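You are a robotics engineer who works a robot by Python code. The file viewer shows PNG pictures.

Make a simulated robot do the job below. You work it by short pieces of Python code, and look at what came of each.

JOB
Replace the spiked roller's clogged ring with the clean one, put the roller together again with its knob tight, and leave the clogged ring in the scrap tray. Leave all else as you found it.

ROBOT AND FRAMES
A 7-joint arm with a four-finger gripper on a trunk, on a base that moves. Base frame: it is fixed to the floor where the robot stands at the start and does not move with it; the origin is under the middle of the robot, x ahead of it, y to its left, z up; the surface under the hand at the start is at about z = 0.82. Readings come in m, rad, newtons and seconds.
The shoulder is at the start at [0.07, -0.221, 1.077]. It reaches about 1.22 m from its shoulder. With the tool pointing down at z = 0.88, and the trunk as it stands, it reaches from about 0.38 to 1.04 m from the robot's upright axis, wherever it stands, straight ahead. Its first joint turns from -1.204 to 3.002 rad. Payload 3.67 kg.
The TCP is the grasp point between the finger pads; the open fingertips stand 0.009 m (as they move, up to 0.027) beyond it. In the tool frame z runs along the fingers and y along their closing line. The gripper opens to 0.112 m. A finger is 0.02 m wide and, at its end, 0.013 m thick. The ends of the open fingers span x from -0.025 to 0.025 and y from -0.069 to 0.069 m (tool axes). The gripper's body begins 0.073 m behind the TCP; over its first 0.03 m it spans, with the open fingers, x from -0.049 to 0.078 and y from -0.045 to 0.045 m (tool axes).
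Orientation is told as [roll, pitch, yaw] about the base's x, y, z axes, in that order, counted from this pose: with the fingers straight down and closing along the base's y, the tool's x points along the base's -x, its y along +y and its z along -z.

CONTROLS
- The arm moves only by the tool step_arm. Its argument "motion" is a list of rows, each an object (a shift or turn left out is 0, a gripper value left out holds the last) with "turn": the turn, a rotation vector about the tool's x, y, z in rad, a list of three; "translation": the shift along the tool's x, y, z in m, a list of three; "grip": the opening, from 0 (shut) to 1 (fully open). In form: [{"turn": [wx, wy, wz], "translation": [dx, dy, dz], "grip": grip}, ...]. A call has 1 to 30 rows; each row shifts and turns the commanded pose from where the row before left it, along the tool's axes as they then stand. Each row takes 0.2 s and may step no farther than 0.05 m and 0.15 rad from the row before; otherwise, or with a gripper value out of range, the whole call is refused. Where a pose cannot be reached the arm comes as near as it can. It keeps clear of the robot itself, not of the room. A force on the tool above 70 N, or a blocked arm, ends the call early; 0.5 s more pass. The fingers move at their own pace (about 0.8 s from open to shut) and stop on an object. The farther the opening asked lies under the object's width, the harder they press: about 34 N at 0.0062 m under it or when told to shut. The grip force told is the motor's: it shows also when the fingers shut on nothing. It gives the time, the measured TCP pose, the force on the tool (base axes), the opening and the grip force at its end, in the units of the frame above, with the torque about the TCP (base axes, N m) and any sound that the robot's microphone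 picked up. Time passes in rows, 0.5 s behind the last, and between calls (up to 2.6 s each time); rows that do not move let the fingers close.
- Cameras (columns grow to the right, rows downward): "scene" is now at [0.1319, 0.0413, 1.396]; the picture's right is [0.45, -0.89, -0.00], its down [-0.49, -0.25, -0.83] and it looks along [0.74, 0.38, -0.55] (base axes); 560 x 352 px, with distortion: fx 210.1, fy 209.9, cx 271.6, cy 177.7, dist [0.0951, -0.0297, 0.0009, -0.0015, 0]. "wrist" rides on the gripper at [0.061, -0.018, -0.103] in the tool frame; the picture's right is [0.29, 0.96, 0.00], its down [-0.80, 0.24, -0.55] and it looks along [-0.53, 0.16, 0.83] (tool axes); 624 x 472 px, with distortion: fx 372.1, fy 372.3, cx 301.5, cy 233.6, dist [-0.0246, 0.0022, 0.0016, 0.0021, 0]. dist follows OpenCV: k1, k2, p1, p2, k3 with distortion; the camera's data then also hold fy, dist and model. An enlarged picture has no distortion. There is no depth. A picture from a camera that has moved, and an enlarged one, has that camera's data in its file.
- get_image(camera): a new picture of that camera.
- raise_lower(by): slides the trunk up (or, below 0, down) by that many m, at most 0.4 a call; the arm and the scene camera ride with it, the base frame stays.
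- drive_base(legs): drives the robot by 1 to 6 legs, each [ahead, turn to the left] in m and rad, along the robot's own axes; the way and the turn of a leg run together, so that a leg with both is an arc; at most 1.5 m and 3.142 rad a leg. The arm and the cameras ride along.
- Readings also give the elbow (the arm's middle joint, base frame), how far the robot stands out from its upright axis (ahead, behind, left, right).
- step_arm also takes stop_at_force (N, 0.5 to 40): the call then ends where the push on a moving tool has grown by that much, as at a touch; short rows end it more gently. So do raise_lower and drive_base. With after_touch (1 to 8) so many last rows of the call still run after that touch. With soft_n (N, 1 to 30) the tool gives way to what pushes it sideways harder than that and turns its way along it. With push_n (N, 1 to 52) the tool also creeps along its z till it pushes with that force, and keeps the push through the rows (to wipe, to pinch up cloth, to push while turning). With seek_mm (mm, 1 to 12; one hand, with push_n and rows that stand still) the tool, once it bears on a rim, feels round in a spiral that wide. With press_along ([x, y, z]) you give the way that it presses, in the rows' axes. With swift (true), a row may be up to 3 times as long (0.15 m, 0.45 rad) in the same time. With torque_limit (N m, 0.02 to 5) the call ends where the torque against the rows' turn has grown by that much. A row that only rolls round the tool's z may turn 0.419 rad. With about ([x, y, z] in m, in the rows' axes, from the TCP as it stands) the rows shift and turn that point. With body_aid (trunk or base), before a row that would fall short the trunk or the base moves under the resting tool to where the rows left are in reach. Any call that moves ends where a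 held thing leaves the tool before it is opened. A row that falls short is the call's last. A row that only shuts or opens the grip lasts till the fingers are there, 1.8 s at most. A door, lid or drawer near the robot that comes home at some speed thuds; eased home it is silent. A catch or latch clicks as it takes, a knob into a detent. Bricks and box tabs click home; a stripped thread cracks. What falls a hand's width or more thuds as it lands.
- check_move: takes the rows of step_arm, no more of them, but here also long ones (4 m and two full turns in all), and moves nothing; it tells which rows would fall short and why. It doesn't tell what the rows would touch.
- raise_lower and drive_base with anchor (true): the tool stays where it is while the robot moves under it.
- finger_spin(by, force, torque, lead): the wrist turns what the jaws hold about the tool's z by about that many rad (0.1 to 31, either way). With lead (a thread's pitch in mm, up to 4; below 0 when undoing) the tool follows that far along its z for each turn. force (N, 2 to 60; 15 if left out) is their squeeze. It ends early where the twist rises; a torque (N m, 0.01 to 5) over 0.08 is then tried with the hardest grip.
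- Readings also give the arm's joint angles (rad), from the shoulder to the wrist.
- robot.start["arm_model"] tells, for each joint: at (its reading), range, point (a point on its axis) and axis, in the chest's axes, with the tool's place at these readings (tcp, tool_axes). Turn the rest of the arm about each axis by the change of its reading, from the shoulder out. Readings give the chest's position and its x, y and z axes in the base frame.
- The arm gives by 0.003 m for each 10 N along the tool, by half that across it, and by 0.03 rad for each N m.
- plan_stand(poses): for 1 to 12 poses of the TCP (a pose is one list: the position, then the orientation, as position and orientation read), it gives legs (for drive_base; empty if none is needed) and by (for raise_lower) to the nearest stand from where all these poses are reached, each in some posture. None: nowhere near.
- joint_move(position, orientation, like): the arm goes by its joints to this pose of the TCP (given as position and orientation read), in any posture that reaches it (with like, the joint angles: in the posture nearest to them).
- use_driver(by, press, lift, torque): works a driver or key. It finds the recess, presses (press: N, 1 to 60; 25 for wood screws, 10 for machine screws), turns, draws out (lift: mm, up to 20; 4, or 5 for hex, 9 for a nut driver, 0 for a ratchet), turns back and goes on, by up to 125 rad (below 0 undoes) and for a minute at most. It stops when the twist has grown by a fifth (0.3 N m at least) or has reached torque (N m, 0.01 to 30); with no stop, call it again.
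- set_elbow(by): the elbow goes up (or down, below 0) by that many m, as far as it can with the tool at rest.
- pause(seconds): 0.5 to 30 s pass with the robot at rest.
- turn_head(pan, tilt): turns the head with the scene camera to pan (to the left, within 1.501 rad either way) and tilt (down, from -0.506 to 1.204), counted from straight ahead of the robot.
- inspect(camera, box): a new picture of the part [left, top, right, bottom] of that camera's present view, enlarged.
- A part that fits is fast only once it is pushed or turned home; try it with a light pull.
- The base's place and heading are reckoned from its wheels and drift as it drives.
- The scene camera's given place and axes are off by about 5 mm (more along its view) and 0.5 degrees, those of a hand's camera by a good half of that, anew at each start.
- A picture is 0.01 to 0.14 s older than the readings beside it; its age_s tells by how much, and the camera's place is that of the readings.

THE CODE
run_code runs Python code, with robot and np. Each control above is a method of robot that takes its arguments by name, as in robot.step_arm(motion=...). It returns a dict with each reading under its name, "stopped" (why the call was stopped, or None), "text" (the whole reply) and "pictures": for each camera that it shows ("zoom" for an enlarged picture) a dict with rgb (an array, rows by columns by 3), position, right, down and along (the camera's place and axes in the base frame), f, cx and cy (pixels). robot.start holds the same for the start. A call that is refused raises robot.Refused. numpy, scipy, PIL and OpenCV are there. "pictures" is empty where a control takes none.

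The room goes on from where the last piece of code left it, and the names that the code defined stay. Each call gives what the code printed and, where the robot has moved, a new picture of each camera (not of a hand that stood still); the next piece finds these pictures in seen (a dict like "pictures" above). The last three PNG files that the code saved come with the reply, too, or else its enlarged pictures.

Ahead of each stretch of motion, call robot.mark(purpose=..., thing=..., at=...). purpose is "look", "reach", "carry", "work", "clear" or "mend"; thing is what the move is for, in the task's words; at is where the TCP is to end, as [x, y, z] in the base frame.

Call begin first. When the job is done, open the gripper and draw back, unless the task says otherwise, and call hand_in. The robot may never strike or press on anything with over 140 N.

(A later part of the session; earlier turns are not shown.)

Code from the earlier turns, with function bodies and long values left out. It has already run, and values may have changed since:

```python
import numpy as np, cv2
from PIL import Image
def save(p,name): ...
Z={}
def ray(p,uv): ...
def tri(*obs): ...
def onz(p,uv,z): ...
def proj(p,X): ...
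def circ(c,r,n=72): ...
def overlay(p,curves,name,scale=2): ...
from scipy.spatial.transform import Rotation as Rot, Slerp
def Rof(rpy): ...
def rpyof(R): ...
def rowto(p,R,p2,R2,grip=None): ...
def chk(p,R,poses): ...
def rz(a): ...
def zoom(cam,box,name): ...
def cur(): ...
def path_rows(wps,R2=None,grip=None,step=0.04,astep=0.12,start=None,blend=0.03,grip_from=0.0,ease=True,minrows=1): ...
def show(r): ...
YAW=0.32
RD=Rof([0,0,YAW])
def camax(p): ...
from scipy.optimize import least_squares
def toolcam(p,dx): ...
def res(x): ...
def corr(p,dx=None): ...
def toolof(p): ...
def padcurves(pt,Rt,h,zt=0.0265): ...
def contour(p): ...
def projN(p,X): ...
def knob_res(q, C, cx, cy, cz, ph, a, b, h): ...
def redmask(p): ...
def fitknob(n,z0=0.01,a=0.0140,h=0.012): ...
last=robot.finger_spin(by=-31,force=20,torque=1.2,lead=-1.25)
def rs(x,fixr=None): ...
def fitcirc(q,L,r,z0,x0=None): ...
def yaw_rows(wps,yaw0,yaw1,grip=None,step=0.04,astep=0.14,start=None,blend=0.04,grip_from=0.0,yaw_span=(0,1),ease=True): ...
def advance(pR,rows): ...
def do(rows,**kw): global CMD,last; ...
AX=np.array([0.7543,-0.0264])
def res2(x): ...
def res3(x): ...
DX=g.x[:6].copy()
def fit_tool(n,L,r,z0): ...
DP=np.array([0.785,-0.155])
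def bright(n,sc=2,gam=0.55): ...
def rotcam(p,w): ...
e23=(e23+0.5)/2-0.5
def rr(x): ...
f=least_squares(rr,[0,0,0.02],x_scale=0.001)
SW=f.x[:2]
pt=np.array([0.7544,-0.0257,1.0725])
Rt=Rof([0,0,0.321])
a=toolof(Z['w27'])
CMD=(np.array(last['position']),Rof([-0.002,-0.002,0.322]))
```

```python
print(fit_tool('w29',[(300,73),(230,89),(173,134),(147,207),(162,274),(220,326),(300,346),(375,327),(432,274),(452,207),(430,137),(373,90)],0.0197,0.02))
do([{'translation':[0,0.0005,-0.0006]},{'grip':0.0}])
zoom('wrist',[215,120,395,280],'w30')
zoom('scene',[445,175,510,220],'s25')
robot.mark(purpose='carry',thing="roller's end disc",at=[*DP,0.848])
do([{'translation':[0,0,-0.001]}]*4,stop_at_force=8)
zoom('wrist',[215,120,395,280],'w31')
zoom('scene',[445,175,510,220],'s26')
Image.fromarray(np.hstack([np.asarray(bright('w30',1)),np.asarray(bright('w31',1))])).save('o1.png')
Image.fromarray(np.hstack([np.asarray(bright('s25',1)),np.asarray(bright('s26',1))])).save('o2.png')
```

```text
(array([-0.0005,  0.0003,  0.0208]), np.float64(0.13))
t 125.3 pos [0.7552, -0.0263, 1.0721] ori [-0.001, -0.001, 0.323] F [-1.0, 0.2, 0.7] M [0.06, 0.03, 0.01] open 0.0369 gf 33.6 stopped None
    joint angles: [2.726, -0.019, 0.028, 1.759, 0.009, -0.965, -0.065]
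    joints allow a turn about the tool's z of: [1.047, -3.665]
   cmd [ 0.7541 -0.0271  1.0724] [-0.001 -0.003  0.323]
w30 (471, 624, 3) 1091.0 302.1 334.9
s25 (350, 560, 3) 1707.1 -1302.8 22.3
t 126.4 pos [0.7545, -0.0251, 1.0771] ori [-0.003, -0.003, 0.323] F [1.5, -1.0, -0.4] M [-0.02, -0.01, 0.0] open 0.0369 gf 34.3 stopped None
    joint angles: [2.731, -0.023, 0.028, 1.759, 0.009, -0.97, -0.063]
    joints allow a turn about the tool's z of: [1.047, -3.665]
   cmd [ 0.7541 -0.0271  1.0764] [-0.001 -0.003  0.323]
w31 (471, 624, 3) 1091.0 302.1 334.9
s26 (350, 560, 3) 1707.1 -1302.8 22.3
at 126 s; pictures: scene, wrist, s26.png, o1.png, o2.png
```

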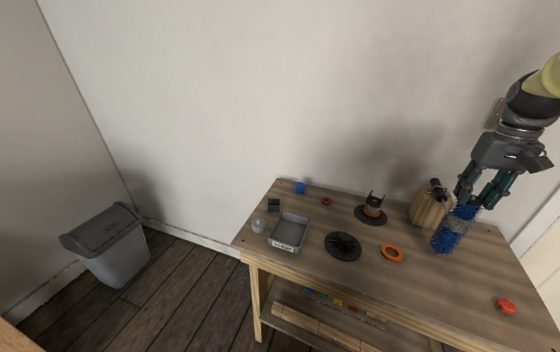

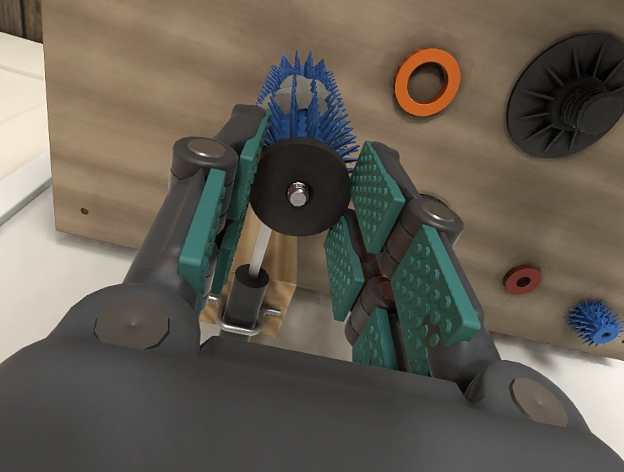

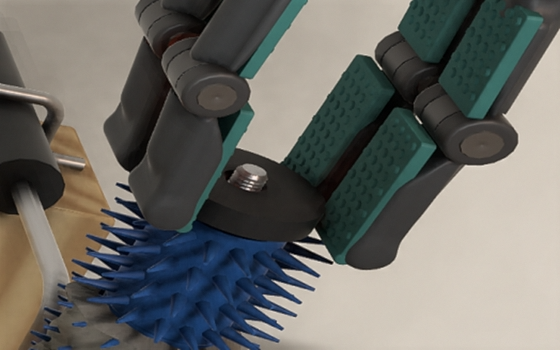

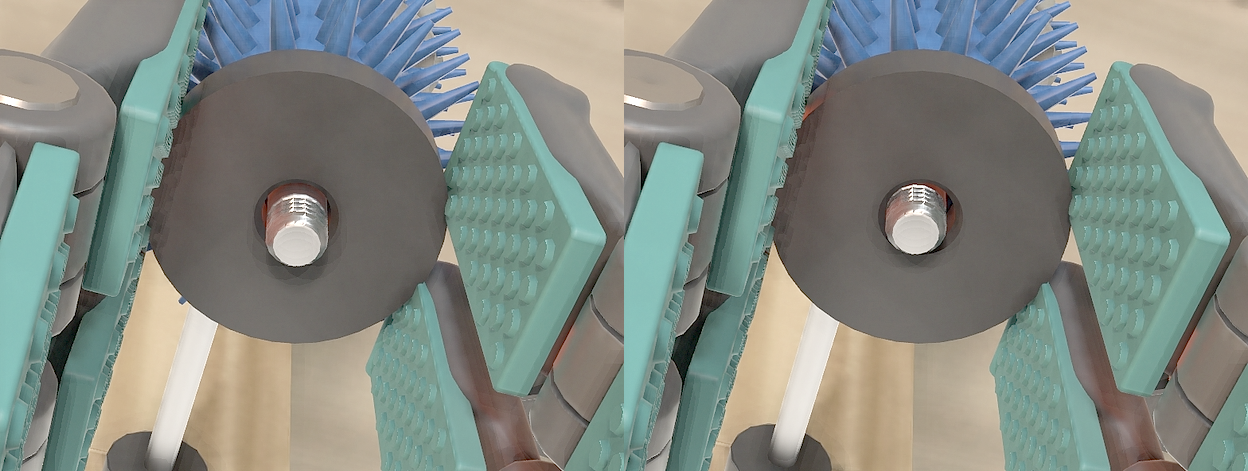

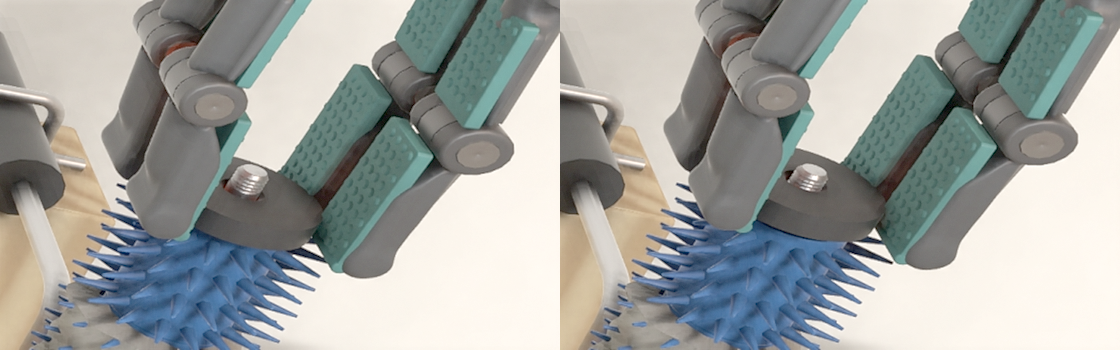

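```python
do([{'translation':[0,0,-0.003]}]*4+[{'translation':[0,0,-0.005]}]*4,stop_at_force=10)
zoom('wrist',[215,70,395,260],'w32')
zoom('scene',[450,165,515,215],'s27')
```

```text
t 128.5 pos [0.7556, -0.0248, 1.1099] ori [-0.001, -0.003, 0.323] F [-0.5, -0.1, 1.0] M [-0.02, 0.0, 0.01] open 0.0369 gf 33.5 stopped None
    joint angles: [2.761, -0.019, 0.03, 1.726, 0.009, -1.033, -0.063]
    joints allow a turn about the tool's z of: [1.047, -3.665]
   cmd [ 0.754  -0.0271  1.1084] [-0.001 -0.003  0.323]
w32 (471, 624, 3) 916.0 303.9 406.1
s27 (350, 560, 3) 1540.6 -1181.4 89.5
at 129 s; pictures: scene, wrist, w32.png, s27.png
```

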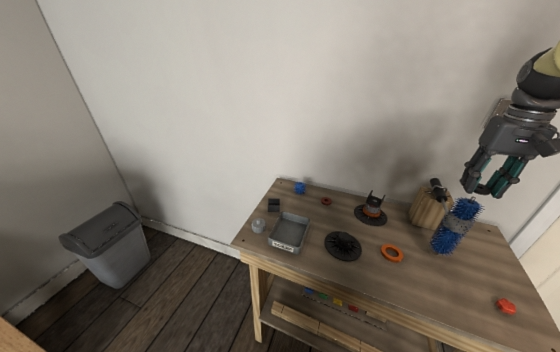

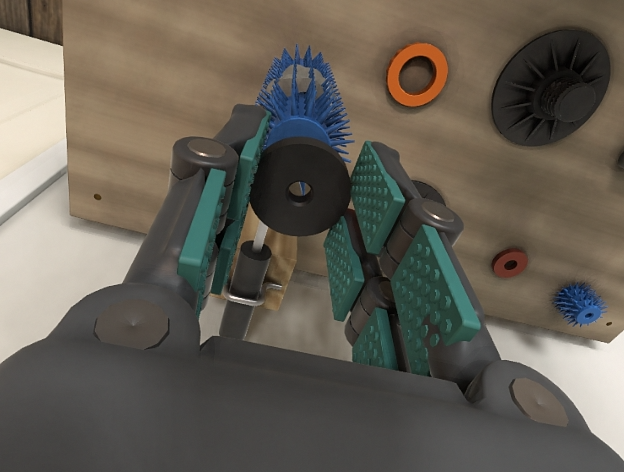

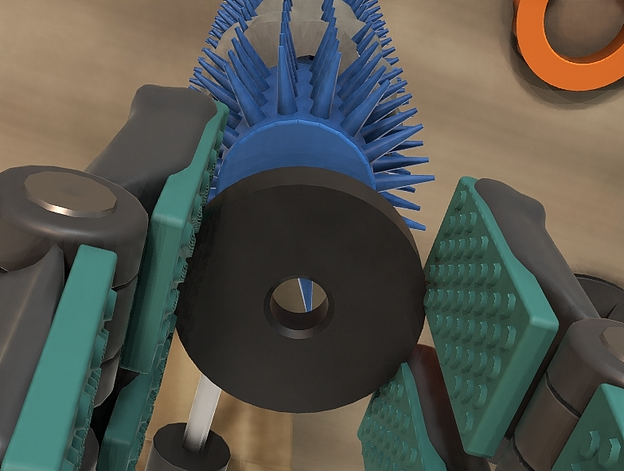

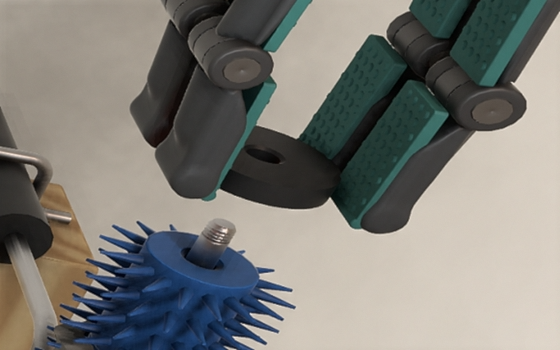

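```python
def do(rows,**kw):
    global last,CMD
    last=robot.step_arm(motion=rows,**kw);show(last)
    st=last['stopped']
    if st is None and not any(k in kw for k in('push_n','soft_n')):
        CMD=advance(CMD,rows)
    elif st and "row's line" in st and 'after_touch' not in kw:
        e=advance(CMD,rows);d=e[0]-CMD[0];d/=np.linalg.norm(d)
        CMD=(CMD[0]+d*((np.array(last['position'])-CMD[0])@d),e[1])
    else: CMD=cur()
    print('   cmd',CMD[0].round(4),rpyof(CMD[1]).round(3))
    return last
CMD=(np.array([0.7546,-0.0258,1.109]),RD)
DP=np.array([0.785,-0.16])
rows=yaw_rows([[0.7546,-0.0258,1.125],[*DP,1.11],[*DP,0.86]],YAW,YAW,blend=0.06)
print(robot.check_move(motion=rows)['text'])
do(rows)
do([{'translation':[0,0,0.002]}]*10,stop_at_force=3)
zoom('wrist',[215,120,395,280],'w33')
zoom('scene',[470,245,540,305],'s28')
print(toolof(Z['w33'])[0],rpyof(toolof(Z['w33'])[1]))
```

```text
every row is in reach
t 131.4 pos [0.7847, -0.1604, 0.8603] ori [-0.001, -0.003, 0.323] F [0.0, 0.2, -0.6] M [-0.02, -0.02, 0.0] open 0.0369 gf 33.6 stopped None
    joint angles: [2.459, 0.154, -0.094, 1.834, -0.103, -0.614, -0.18]
    joints allow a turn about the tool's z of: [2.618, -3.665]
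   cmd [ 0.785 -0.16   0.86 ] [0.   0.   0.32]
t 133.5 pos [0.7865, -0.1623, 0.8471] ori [-0.001, -0.001, 0.323] F [0.7, -0.6, 1.5] M [-0.03, 0.01, 0.03] open 0.0369 gf 33.5 stopped stopped in row 8: the force on the tool changed by as much as was asked; the commanded pose now lies on the row's line, as far along as the tool got
    joint angles: [2.44, 0.155, -0.093, 1.831, -0.103, -0.597, -0.178]
    joints allow a turn about the tool's z of: [2.618, -3.665]
    stopped in row 8: the force on the tool changed by as much as was asked; the commanded pose now lies on the row's line, as far along as the tool got
   cmd [ 0.785  -0.16    0.8471] [0.   0.   0.32]
w33 (471, 624, 3) 1091.0 302.1 334.9
s28 (350, 560, 3) 1296.4 -1067.8 -385.7
[ 0.78617385 -0.16107695  0.84784572] [0.00068875 0.00108467 0.31979766]
at 134 s; pictures: scene, wrist, w33.png, s28.png
```

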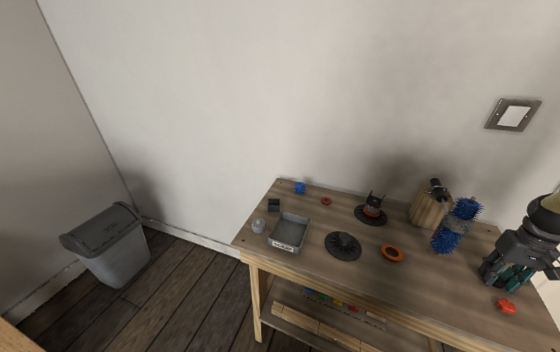

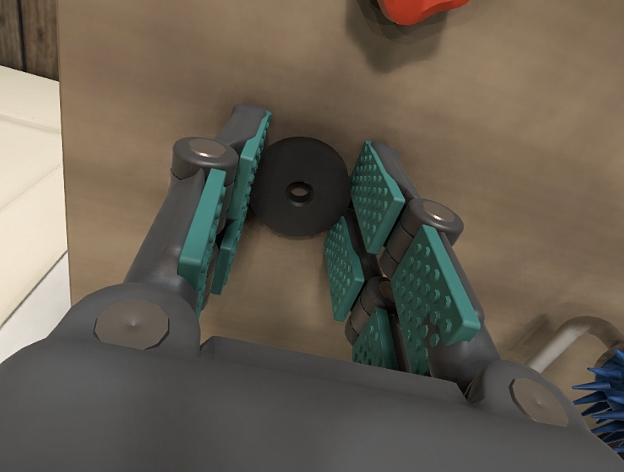

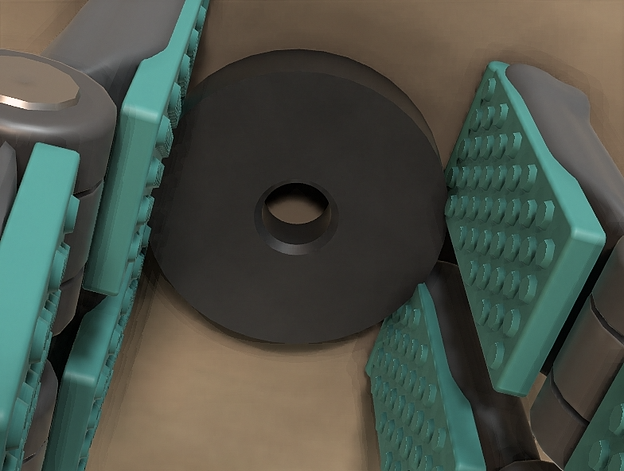

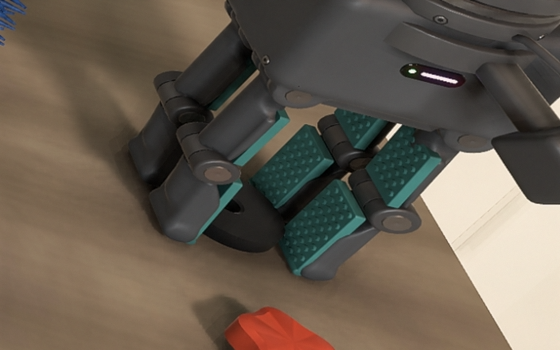

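```python
DISC_SET=CMD[0].copy()
robot.mark(purpose='clear',thing="roller's end disc",at=[*DP,0.89])
do([{'grip':0.45}])
zoom('wrist',[215,120,395,280],'w34')
robot.mark(purpose='reach',thing="roller's top ring",at=[*AX,1.042])
AC=np.array([0.7546,-0.0260])
rows=yaw_rows([[*DP,1.125],[*AC,1.125],[*AC,1.042]],YAW,YAW,blend=0.05,grip=0.66,grip_from=0.15)
do(rows)
zoom('wrist',[180,110,420,330],'w35')
zoom('scene',[440,170,520,240],'s29')
print(toolof(Z['w35'])[0],rpyof(toolof(Z['w35'])[1]))
```

```text
t 134.2 pos [0.7861, -0.1619, 0.8473] ori [-0.001, -0.001, 0.323] F [0.3, 0.8, 0.1] M [-0.01, 0.0, 0.01] open 0.0509 gf 0.1 stopped None
    mean force: [0.09, -0.22, 0.37]
    joint angles: [2.44, 0.154, -0.093, 1.833, -0.103, -0.597, -0.178]
    joints allow a turn about the tool's z of: [2.618, -3.665]
   cmd [ 0.785  -0.16    0.8471] [0.   0.   0.32]
w34 (471, 624, 3) 1091.0 302.1 334.9
t 137.6 pos [0.7547, -0.0257, 1.0427] ori [-0.001, -0.003, 0.323] F [-0.1, 0.0, -0.2] M [0.01, -0.05, 0.01] open 0.0735 gf 0.1 stopped None
    joint angles: [2.695, -0.017, 0.03, 1.785, 0.003, -0.908, -0.059]
    joints allow a turn about the tool's z of: [1.047, -3.665]
   cmd [ 0.7546 -0.026   1.042 ] [0.   0.   0.32]
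w35 (471, 624, 3) 792.0 315.9 265.2
s29 (350, 560, 3) 1100.4 -751.1 39.2
[ 0.75443624 -0.02751821  1.04258299] [ 0.00132889 -0.00094983  0.32033682]
at 138 s; pictures: scene, wrist, w34.png, w35.png, s29.png
```

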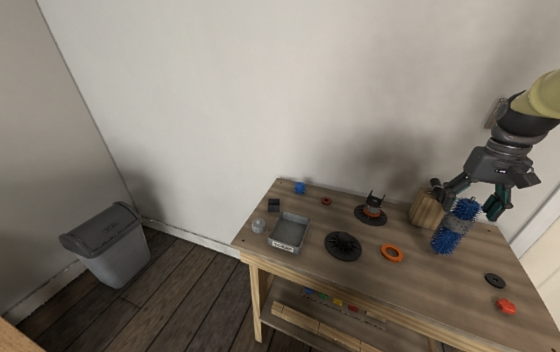

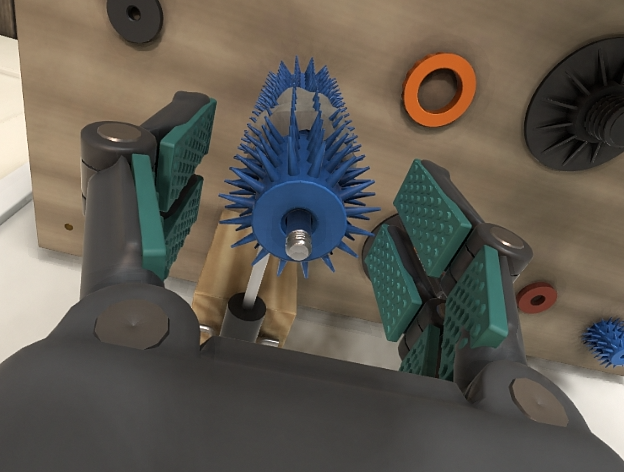

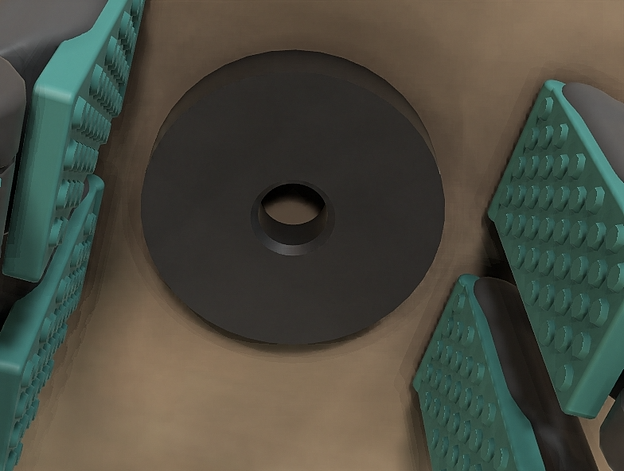

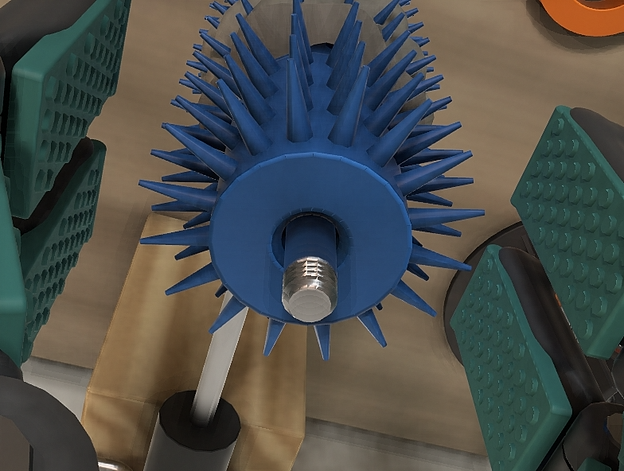

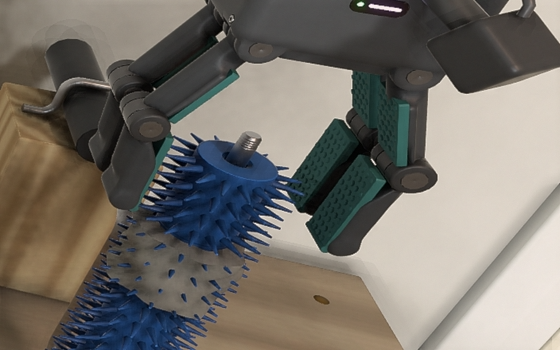

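```python
HUB35=[(312,154),(255,168),(218,207),(211,250),(235,295),(280,319),(335,321),(385,295),(410,250),(405,205),(372,169)]
for r_ in (0.0145,0.015,0.0155): print(r_,fit_tool('w35',HUB35,r_,0.0))
q=toolcam(Z['w35'],DX)
print('tip',[onz(q,(311,305),z).round(4) for z in (-0.016,-0.018,-0.02)])
for uv in [(138,183),(139,241),(485,213),(471,268),(164,294),(436,314),(326,358),(265,356)]:
    P=onz(q,uv,0.002);print(np.hypot(P[0],P[1]).round(4),end=' ')
do([{'grip':0.41}])
zoom('wrist',[180,110,420,330],'w36')
```

```text
0.0145 (array([ 0.0042, -0.0016, -0.0079]), np.float64(0.11))
0.015 (array([ 0.0021, -0.0009, -0.0046]), np.float64(0.12))
0.0155 (array([ 0.0001, -0.0003, -0.0012]), np.float64(0.12))
tip [array([-0.0005, -0.0001, -0.016 ]), array([ 0.0009, -0.0006, -0.018 ]), array([ 0.0023, -0.001 , -0.02  ])]
0.028 0.0276 0.0271 0.0265 0.0273 0.0262 0.0256 0.0264 t 138.4 pos [0.7546, -0.0257, 1.0428] ori [-0.001, -0.004, 0.323] F [0.6, -1.7, 0.4] M [0.04, -0.02, 0.01] open 0.0521 gf 26.5 stopped None
    mean force: [-0.17, 0.0, 0.72]
    joint angles: [2.697, -0.019, 0.03, 1.785, 0.003, -0.908, -0.059]
    joints allow a turn about the tool's z of: [1.047, -3.665]
   cmd [ 0.7546 -0.026   1.042 ] [0.   0.   0.32]
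w36 (471, 624, 3) 792.0 315.9 265.2
at 138 s; pictures: scene, wrist, w36.png
```

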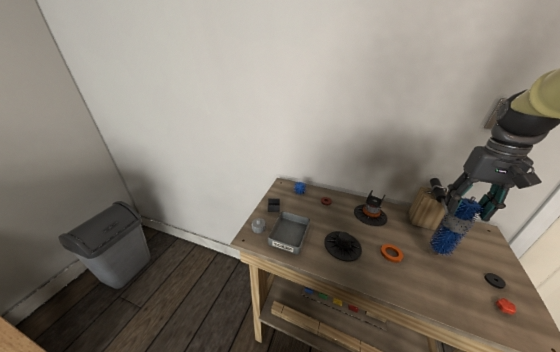

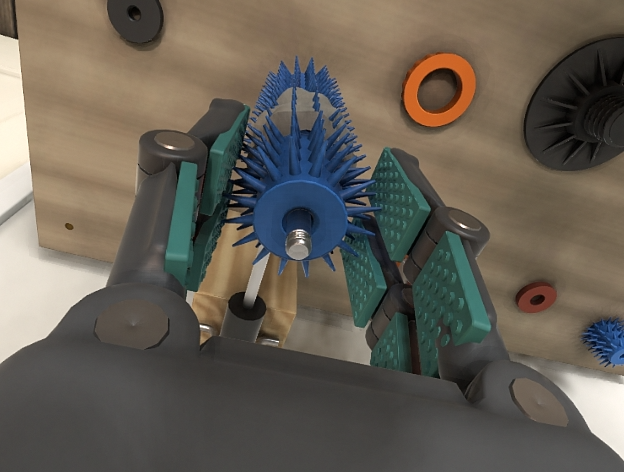

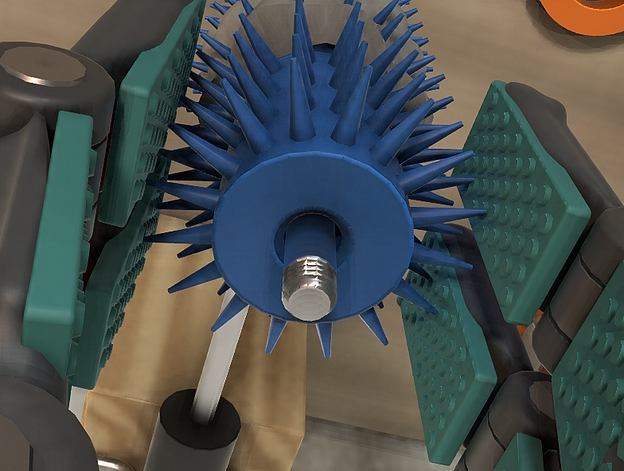

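```python
RP=np.array([0.648,-0.092])
robot.mark(purpose='carry',thing="roller's top ring",at=[*RP,0.862])
do([{'translation':[0,0,-0.005]}]*15,stop_at_force=10)
zoom('wrist',[180,50,420,290],'w37')
zoom('scene',[440,150,530,235],'s30')
print(toolof(Z['w37'])[0],rpyof(toolof(Z['w37'])[1]))
```

```text
t 141.8 pos [0.7541, -0.0273, 1.1172] ori [-0.001, -0.003, 0.323] F [-0.8, 0.0, 0.0] M [0.01, -0.04, 0.05] open 0.0521 gf 26.3 stopped None
    joint angles: [2.766, -0.016, 0.031, 1.719, 0.003, -1.045, -0.059]
    joints allow a turn about the tool's z of: [1.047, -3.665]
   cmd [ 0.7546 -0.026   1.117 ] [0.   0.   0.32]
w37 (471, 624, 3) 723.4 315.8 361.2
s30 (350, 560, 3) 905.0 -587.5 114.8
[ 0.75484042 -0.02673403  1.1189957 ] [ 0.00062871 -0.00118818  0.32137489]
at 142 s; pictures: scene, wrist, w37.png, s30.png
```

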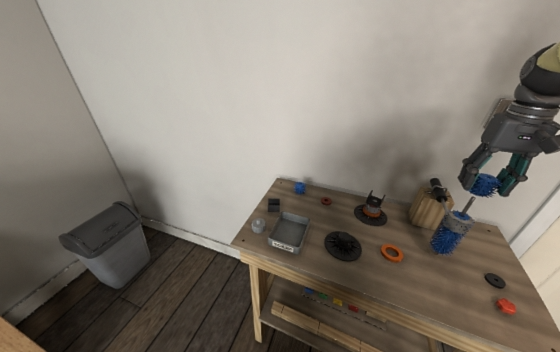

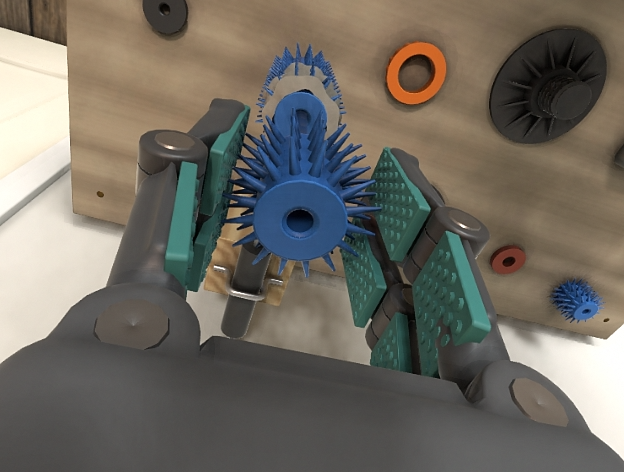

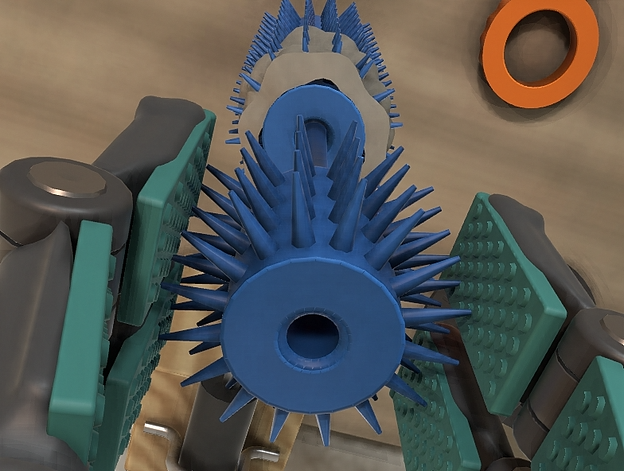

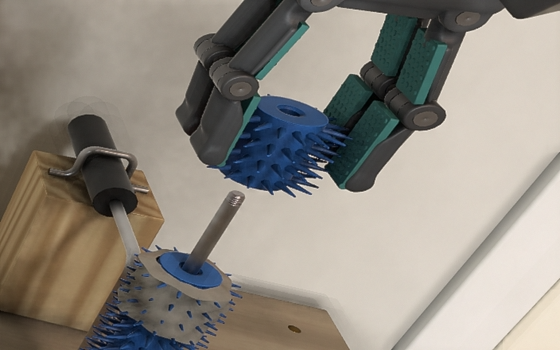

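```python
zoom('scene',[462,168,502,212],'s31')
rows=yaw_rows([[*RP,1.125],[*RP,0.875]],YAW,YAW,blend=0.05)
print(robot.check_move(motion=rows)['text'])
do(rows)
do([{'translation':[0,0,0.002]}]*10,stop_at_force=3)
zoom('wrist',[180,110,420,330],'w38')
print(toolof(Z['w38'])[0],rpyof(toolof(Z['w38'])[1]))
```

```text
s31 (350, 560, 3) 1758.7 -1384.6 78.5
every row is in reach
t 144.5 pos [0.6484, -0.0932, 0.8751] ori [-0.001, -0.003, 0.323] F [-0.2, -1.2, -0.4] M [-0.01, -0.02, 0.01] open 0.0521 gf 25.9 stopped None
    joint angles: [2.62, 0.033, -0.017, 2.154, -0.044, -0.464, -0.086]
    joints allow a turn about the tool's z of: [1.396, -3.84]
   cmd [ 0.648 -0.092  0.875] [0.   0.   0.32]
t 146.8 pos [0.6476, -0.0926, 0.8606] ori [-0.001, -0.003, 0.323] F [-0.1, 0.4, 0.3] M [0.0, -0.02, 0.03] open 0.0521 gf 25.8 stopped stopped in row 9: the force on the tool changed by as much as was asked; the commanded pose now lies on the row's line, as far along as the tool got
    joint angles: [2.594, 0.031, -0.017, 2.154, -0.044, -0.438, -0.086]
    joints allow a turn about the tool's z of: [1.571, -3.84]
    stopped in row 9: the force on the tool changed by as much as was asked; the commanded pose now lies on the row's line, as far along as the tool got
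   cmd [ 0.648  -0.092   0.8606] [0.   0.   0.32]
w38 (471, 624, 3) 792.0 315.9 265.2
[ 0.64793772 -0.09275648  0.8614716 ] [ 0.00088875 -0.00092306  0.32065021]
at 147 s; pictures: scene, wrist, s31.png, w38.png
```

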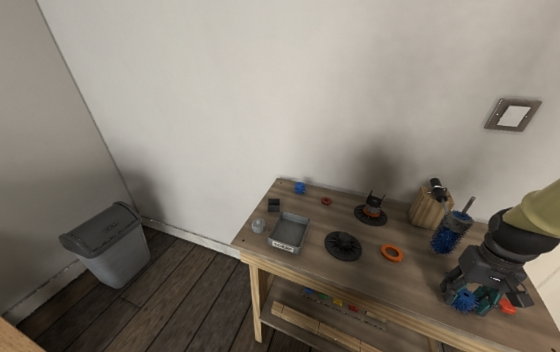

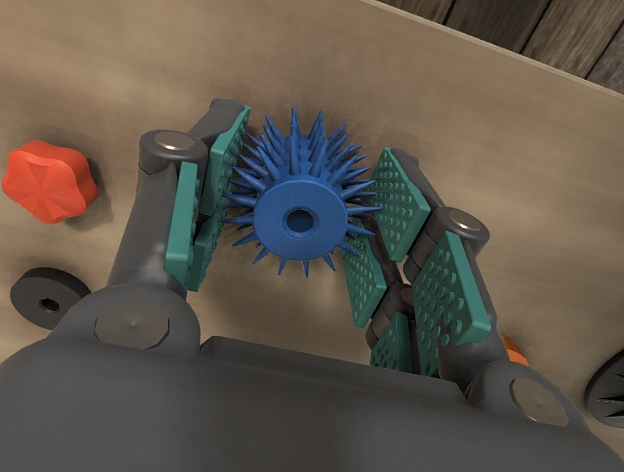

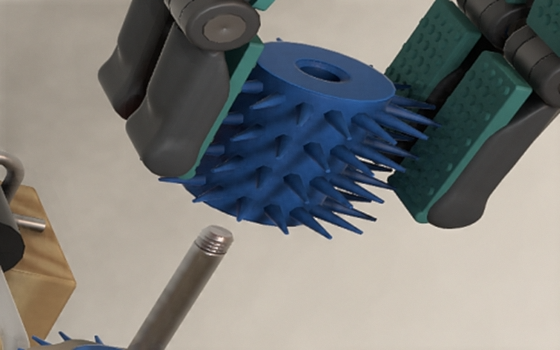

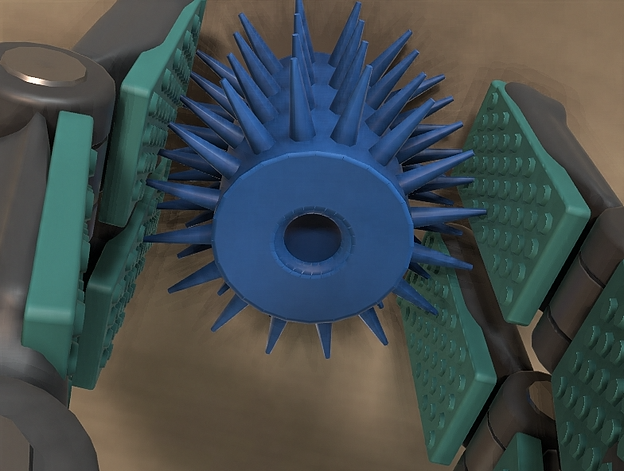

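```python
RING_SET=CMD[0].copy()
robot.mark(purpose='clear',thing="roller's top ring",at=[*RP,0.91])
do([{'grip':0.66}])
zoom('wrist',[180,110,420,330],'w39')
robot.mark(purpose='reach',thing="clogged ring",at=[*AX,1.0])
rows=yaw_rows([[*RP,1.12],[*AC,1.12],[*AC,0.9995]],YAW,YAW,blend=0.04)
do(rows)
zoom('wrist',[180,110,420,330],'w40')
zoom('scene',[430,175,520,255],'s32')
print(toolof(Z['w40'])[0],rpyof(toolof(Z['w40'])[1]))
```

```text
t 147.3 pos [0.6471, -0.0921, 0.8603] ori [-0.001, -0.003, 0.323] F [0.3, 0.2, 0.1] M [0.0, -0.01, -0.01] open 0.0736 gf 0.0 stopped None
    mean force: [-0.24, -0.11, 0.24]
    joint angles: [2.594, 0.031, -0.016, 2.154, -0.042, -0.436, -0.084]
    joints allow a turn about the tool's z of: [1.571, -3.84]
   cmd [ 0.648  -0.092   0.8606] [0.   0.   0.32]
w39 (471, 624, 3) 792.0 315.9 265.2
t 150.6 pos [0.7547, -0.0271, 1.0001] ori [-0.001, -0.003, 0.323] F [0.2, -0.2, -0.4] M [-0.03, -0.01, -0.03] open 0.0736 gf 0.0 stopped None
    joint angles: [2.648, -0.01, 0.035, 1.813, -0.009, -0.833, -0.051]
    joints allow a turn about the tool's z of: [1.047, -3.84]
   cmd [ 0.7546 -0.026   0.9995] [0.   0.   0.32]
w40 (471, 624, 3) 792.0 315.9 265.2
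s32 (350, 560, 3) 960.9 -598.7 12.5
[ 0.75523223 -0.02746485  1.00108246] [ 0.0018867  -0.00079336  0.32227084]
at 151 s; pictures: scene, wrist, w39.png, w40.png, s32.png
```

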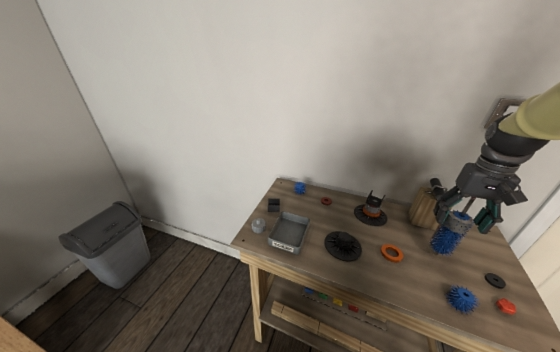

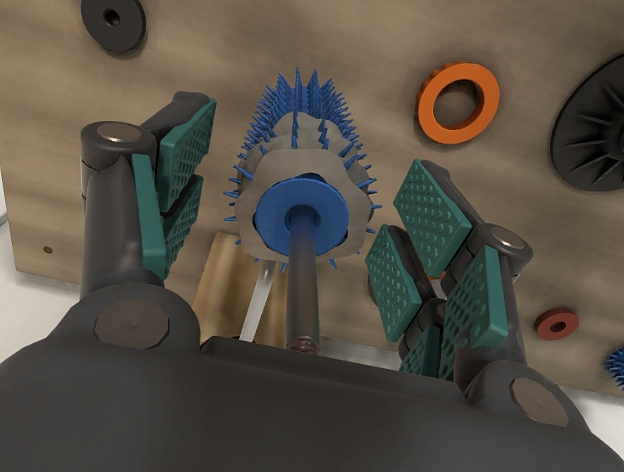

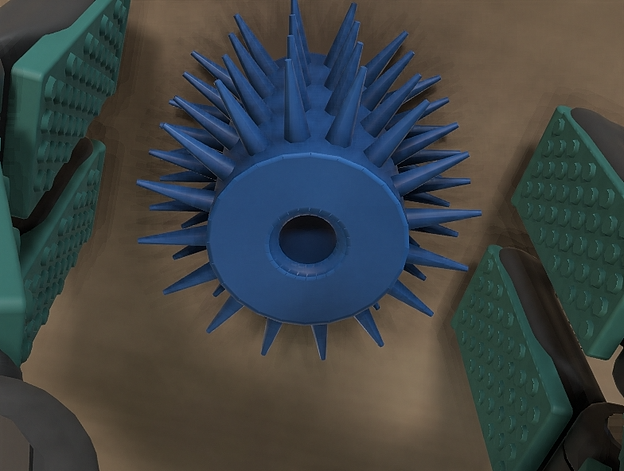

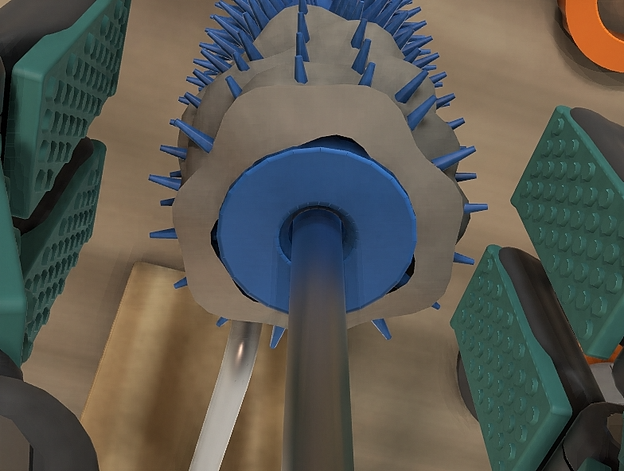

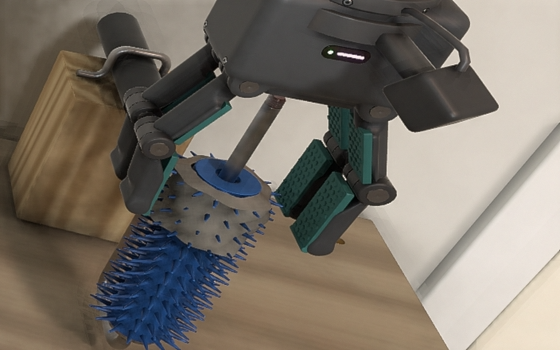

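```python
do([{'grip':0.41}])
zoom('wrist',[180,110,420,330],'w41')
TP=np.array([0.548,0.356])
robot.mark(purpose='carry',thing="clogged ring",at=[*TP,0.865])
do([{'translation':[0,0,-0.005]}]*24,stop_at_force=12)
zoom('wrist',[180,30,420,290],'w42')
zoom('scene',[425,160,520,260],'s33')
print(toolof(Z['w42'])[0],rpyof(toolof(Z['w42'])[1]))
```

```text
t 151.3 pos [0.7566, -0.0267, 1.001] ori [-0.001, -0.003, 0.324] F [0.0, 0.6, 3.7] M [0.0, -0.02, -0.04] open 0.052 gf 27.2 stopped None
    mean force: [-0.41, 0.92, 0.74]
    joint angles: [2.648, -0.01, 0.035, 1.812, -0.009, -0.834, -0.052]
    joints allow a turn about the tool's z of: [1.047, -3.84]
   cmd [ 0.7546 -0.026   0.9995] [0.   0.   0.32]
w41 (471, 624, 3) 792.0 315.9 265.2
t 156.6 pos [0.7527, -0.0253, 1.1205] ori [-0.001, -0.003, 0.324] F [-0.7, 0.3, -1.1] M [-0.01, 0.01, 0.03] open 0.052 gf 27.1 stopped None
    joint angles: [2.77, -0.007, 0.04, 1.719, -0.009, -1.051, -0.049]
    joints allow a turn about the tool's z of: [1.047, -3.665]
   cmd [ 0.7546 -0.026   1.1195] [0.   0.   0.32]
w42 (471, 624, 3) 666.9 315.6 369.8
s33 (350, 560, 3) 768.4 -414.2 62.5
[ 0.7535918  -0.02643548  1.12020612] [ 0.00157386 -0.00111981  0.32157036]
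at 157 s; pictures: scene, wrist, w41.png, w42.png, s33.png
```

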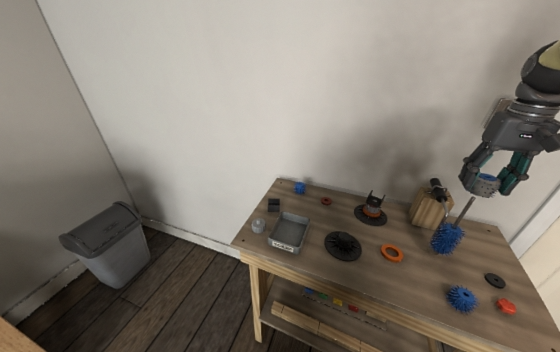

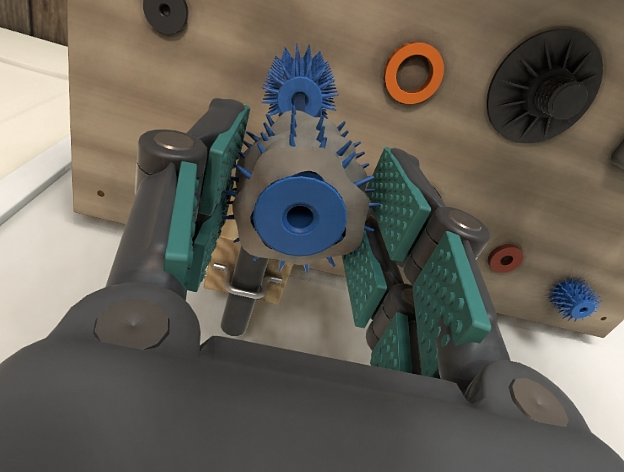

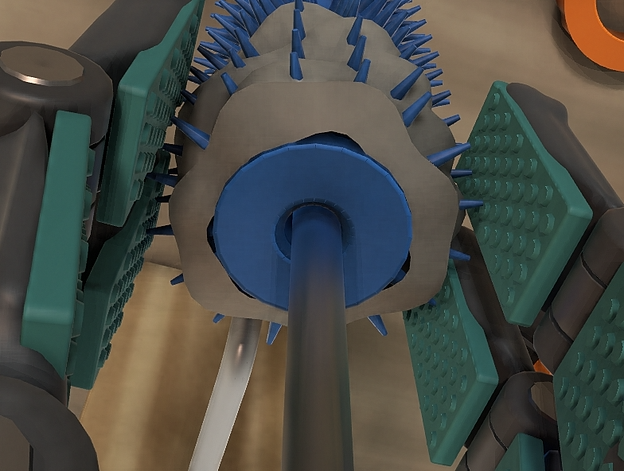

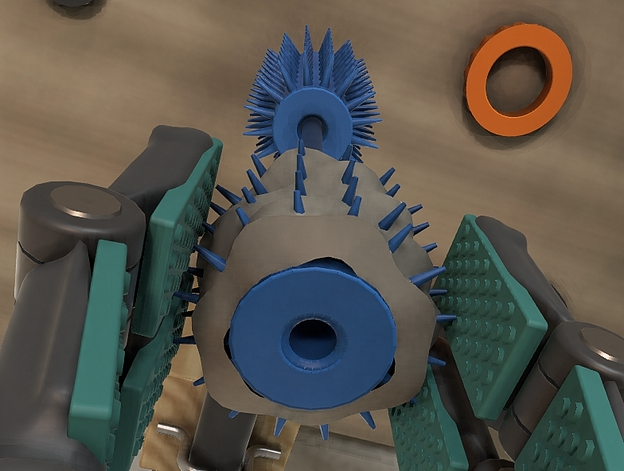

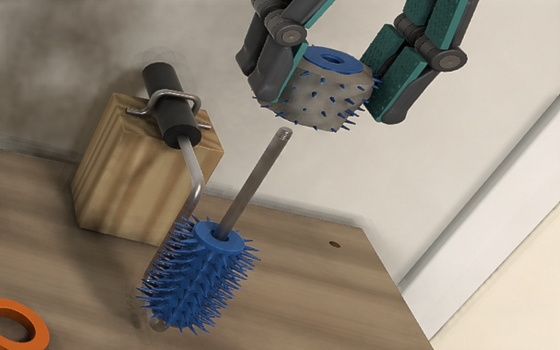

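```python
zoom('scene',[462,168,502,212],'s34')
zoom('wrist',[545,268,615,328],'w43')
zoom('scene',[282,172,318,202],'s35')
zoom('scene',[255,203,325,260],'s36')
```

```text
s34 (350, 560, 3) 1758.7 -1384.6 78.5
w43 (471, 624, 3) 2881.7 -1865.1 -266.2
s35 (350, 560, 3) 2452.9 -50.8 66.2
s36 (350, 560, 3) 1312.8 165.8 -157.4
at 157 s; pictures: w43.png, s35.png, s36.png
```

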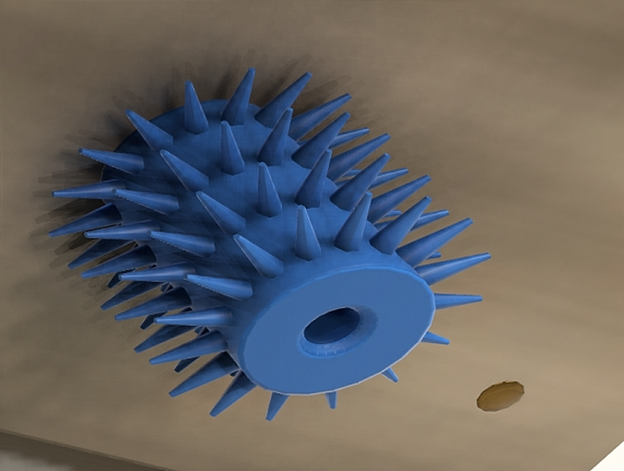

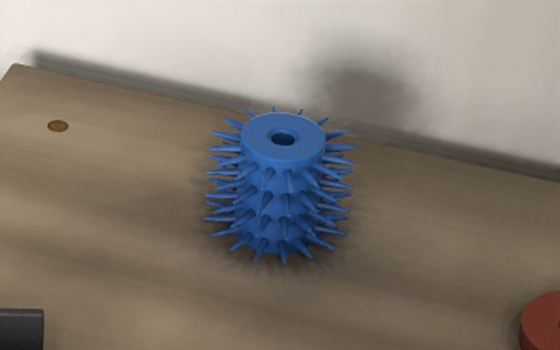

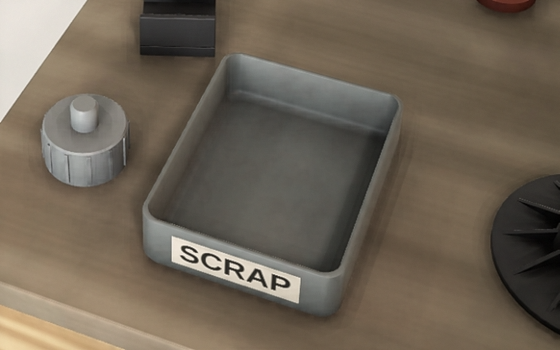

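```python
S36=rotcam(Z['s36'],SW);C8=corr(Z['w8'])
cs=[tri((S36,a),(C8,b)) for a,b in [((226,52),(292,436)),((404,96),(74,388)),((338,283),(232,42)),((139,215),(478,103))]]
for c in cs: print(c)
TC=np.mean([c[0] for c in cs],axis=0);print(TC)
print(tri((rotcam(Z['s35'],SW),(283,137)),(corr(Z['w43']),(338,330))),onz(corr(Z['w43']),(338,330),0.8635))
print(tri((rotcam(Z['s35'],SW),(58,126)),(corr(Z['w43']),(500,396))))
TP=TC[:2]
YT=YAW+np.pi/2
rows=yaw_rows([[0.60,0.26,1.10],[*TP,0.99],[*TP,0.91]],YAW,YT,blend=0.08,yaw_span=(0.05,0.85))
print(len(rows),robot.check_move(motion=rows)['text'])
```

```text
(array([0.5945, 0.4326, 0.8494]), [0.0014, 0.0014])
(array([0.6277, 0.3273, 0.8539]), [0.0008, 0.0008])
(array([0.4954, 0.283 , 0.8529]), [0.0008, 0.0008])
(array([0.4619, 0.3844, 0.8544]), [0.0006, 0.0006])
[0.544875 0.356825 0.85265 ]
(array([0.774 , 0.4679, 0.8637]), [0.0004, 0.0004]) [0.77424377 0.46890174 0.8635    ]
(array([0.7743, 0.5751, 0.8206]), [0.0007, 0.0007])
17 every row is in reach
at 157 s; pictures: scene, wrist
```

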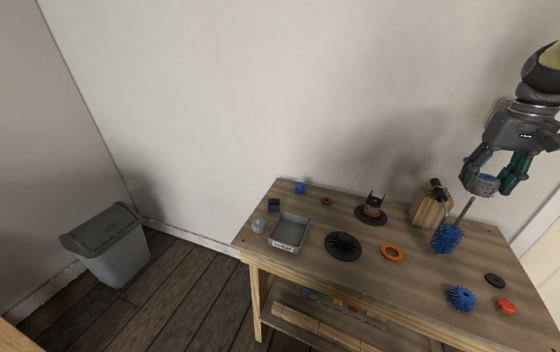

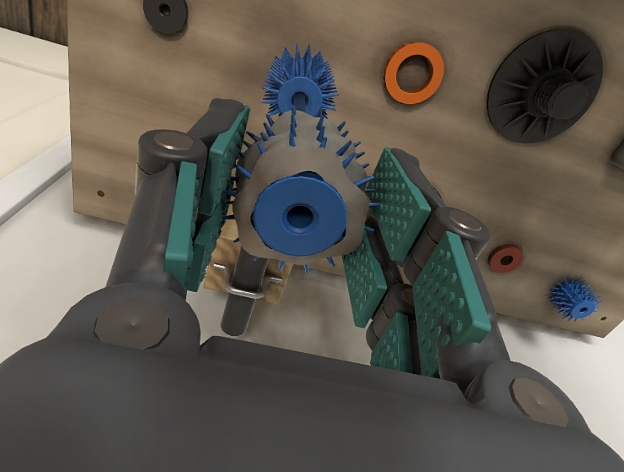

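```python
robot.mark(purpose='carry',thing="clogged ring",at=[*TP,0.866])
rows=yaw_rows([[0.60,0.26,1.10],[*TP,0.99],[*TP,0.878]],YAW,YT,blend=0.08,yaw_span=(0.05,0.8))
do(rows)
do([{'translation':[0,0,0.002]}]*10,stop_at_force=3)
zoom('scene',[250,180,330,260],'s37')
```

```text
t 160.4 pos [0.543, 0.357, 0.8772] ori [0.006, -0.003, 1.896] F [0.1, 0.2, -1.2] M [-0.01, 0.04, -0.05] open 0.052 gf 25.8 stopped None
    joint angles: [2.423, -0.255, 0.707, 1.744, -0.426, -0.74, -0.644]
    joints allow a turn about the tool's z of: [0.0, -2.793]
   cmd [0.5449 0.3568 0.878 ] [0.    0.    1.891]
t 162.4 pos [0.5432, 0.3568, 0.8682] ori [0.006, -0.003, 1.896] F [-0.2, 0.0, -0.8] M [0.02, -0.06, -0.01] open 0.052 gf 26.4 stopped stopped in row 8: the force on the tool changed by as much as was asked; the commanded pose now lies on the row's line, as far along as the tool got
    joint angles: [2.412, -0.264, 0.698, 1.744, -0.429, -0.724, -0.641]
    joints allow a turn about the tool's z of: [0.0, -2.793]
    stopped in row 8: the force on the tool changed by as much as was asked; the commanded pose now lies on the row's line, as far along as the tool got
   cmd [0.5449 0.3568 0.8682] [0.    0.    1.891]
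s37 (350, 560, 3) 932.1 198.8 -10.3
at 162 s; pictures: scene, wrist, s37.png
```

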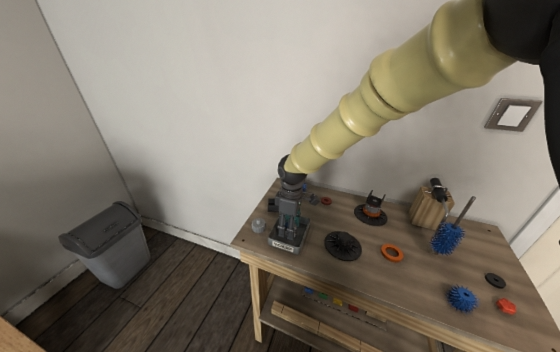

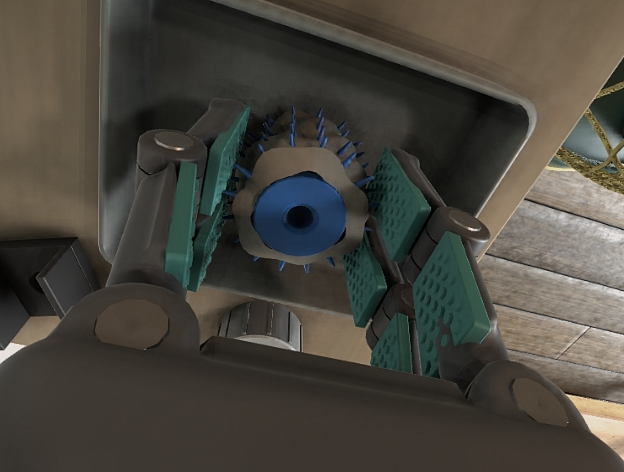

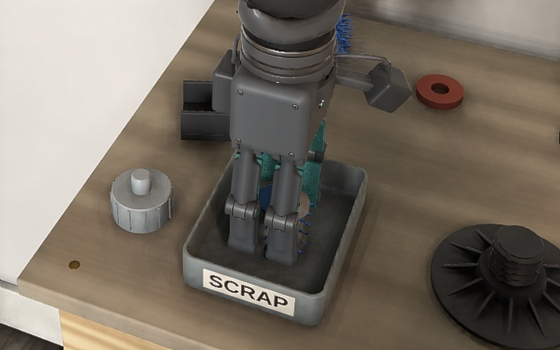

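```python
U=np.array([0.949,0.315]);V=np.array([-0.315,0.949]);CR=np.array([0.7741,0.4683])
zoom('scene',[130,215,270,285],'s38')
q=rotcam(Z['s37'],SW);pt,Rt=CMD
def onplane(p,uv,P0,n):
    o,d=ray(p,uv);return o+d*((P0-o)@n)/(d@n)
for uv in [(213,85),(213,55),(412,95),(385,112),(232,100),(306,100)]:
    print(uv,[ (Rt.T@(onplane(q,uv,pt+Rt@np.array([0,y,0]),Rt[:,1])-pt)).round(3) for y in (0,0.03)])
for yw in (0.32,0.7,1.1,1.89):
    rows=yaw_rows([[*TP,0.96],[*CR,0.96],[*CR,0.861]],YT,yw,blend=0.05,yaw_span=(0.15,0.8))
    print(yw,len(rows),robot.check_move(motion=rows)['text'])
```

```text
s38 (350, 560, 3) 873.6 566.1 -117.8
(213, 85) [array([-0.054, -0.   , -0.092]), array([-0.043,  0.03 , -0.119])]
(213, 55) [array([-0.055,  0.   , -0.12 ]), array([-0.043,  0.03 , -0.145])]
(412, 95) [array([ 0.087, -0.   , -0.127]), array([ 0.09 ,  0.03 , -0.151])]
(385, 112) [array([ 0.071, -0.   , -0.107]), array([ 0.075,  0.03 , -0.133])]
(232, 100) [array([-0.039,  0.   , -0.083]), array([-0.029,  0.03 , -0.11 ])]
(306, 100) [array([ 0.016, -0.   , -0.1  ]), array([ 0.023,  0.03 , -0.126])]
0.32 20 every row is in reach
0.7 16 every row is in reach
1.1 13 every row is in reach
1.89 13 every row is in reach
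at 162 s; pictures: scene, wrist, s38.png
```

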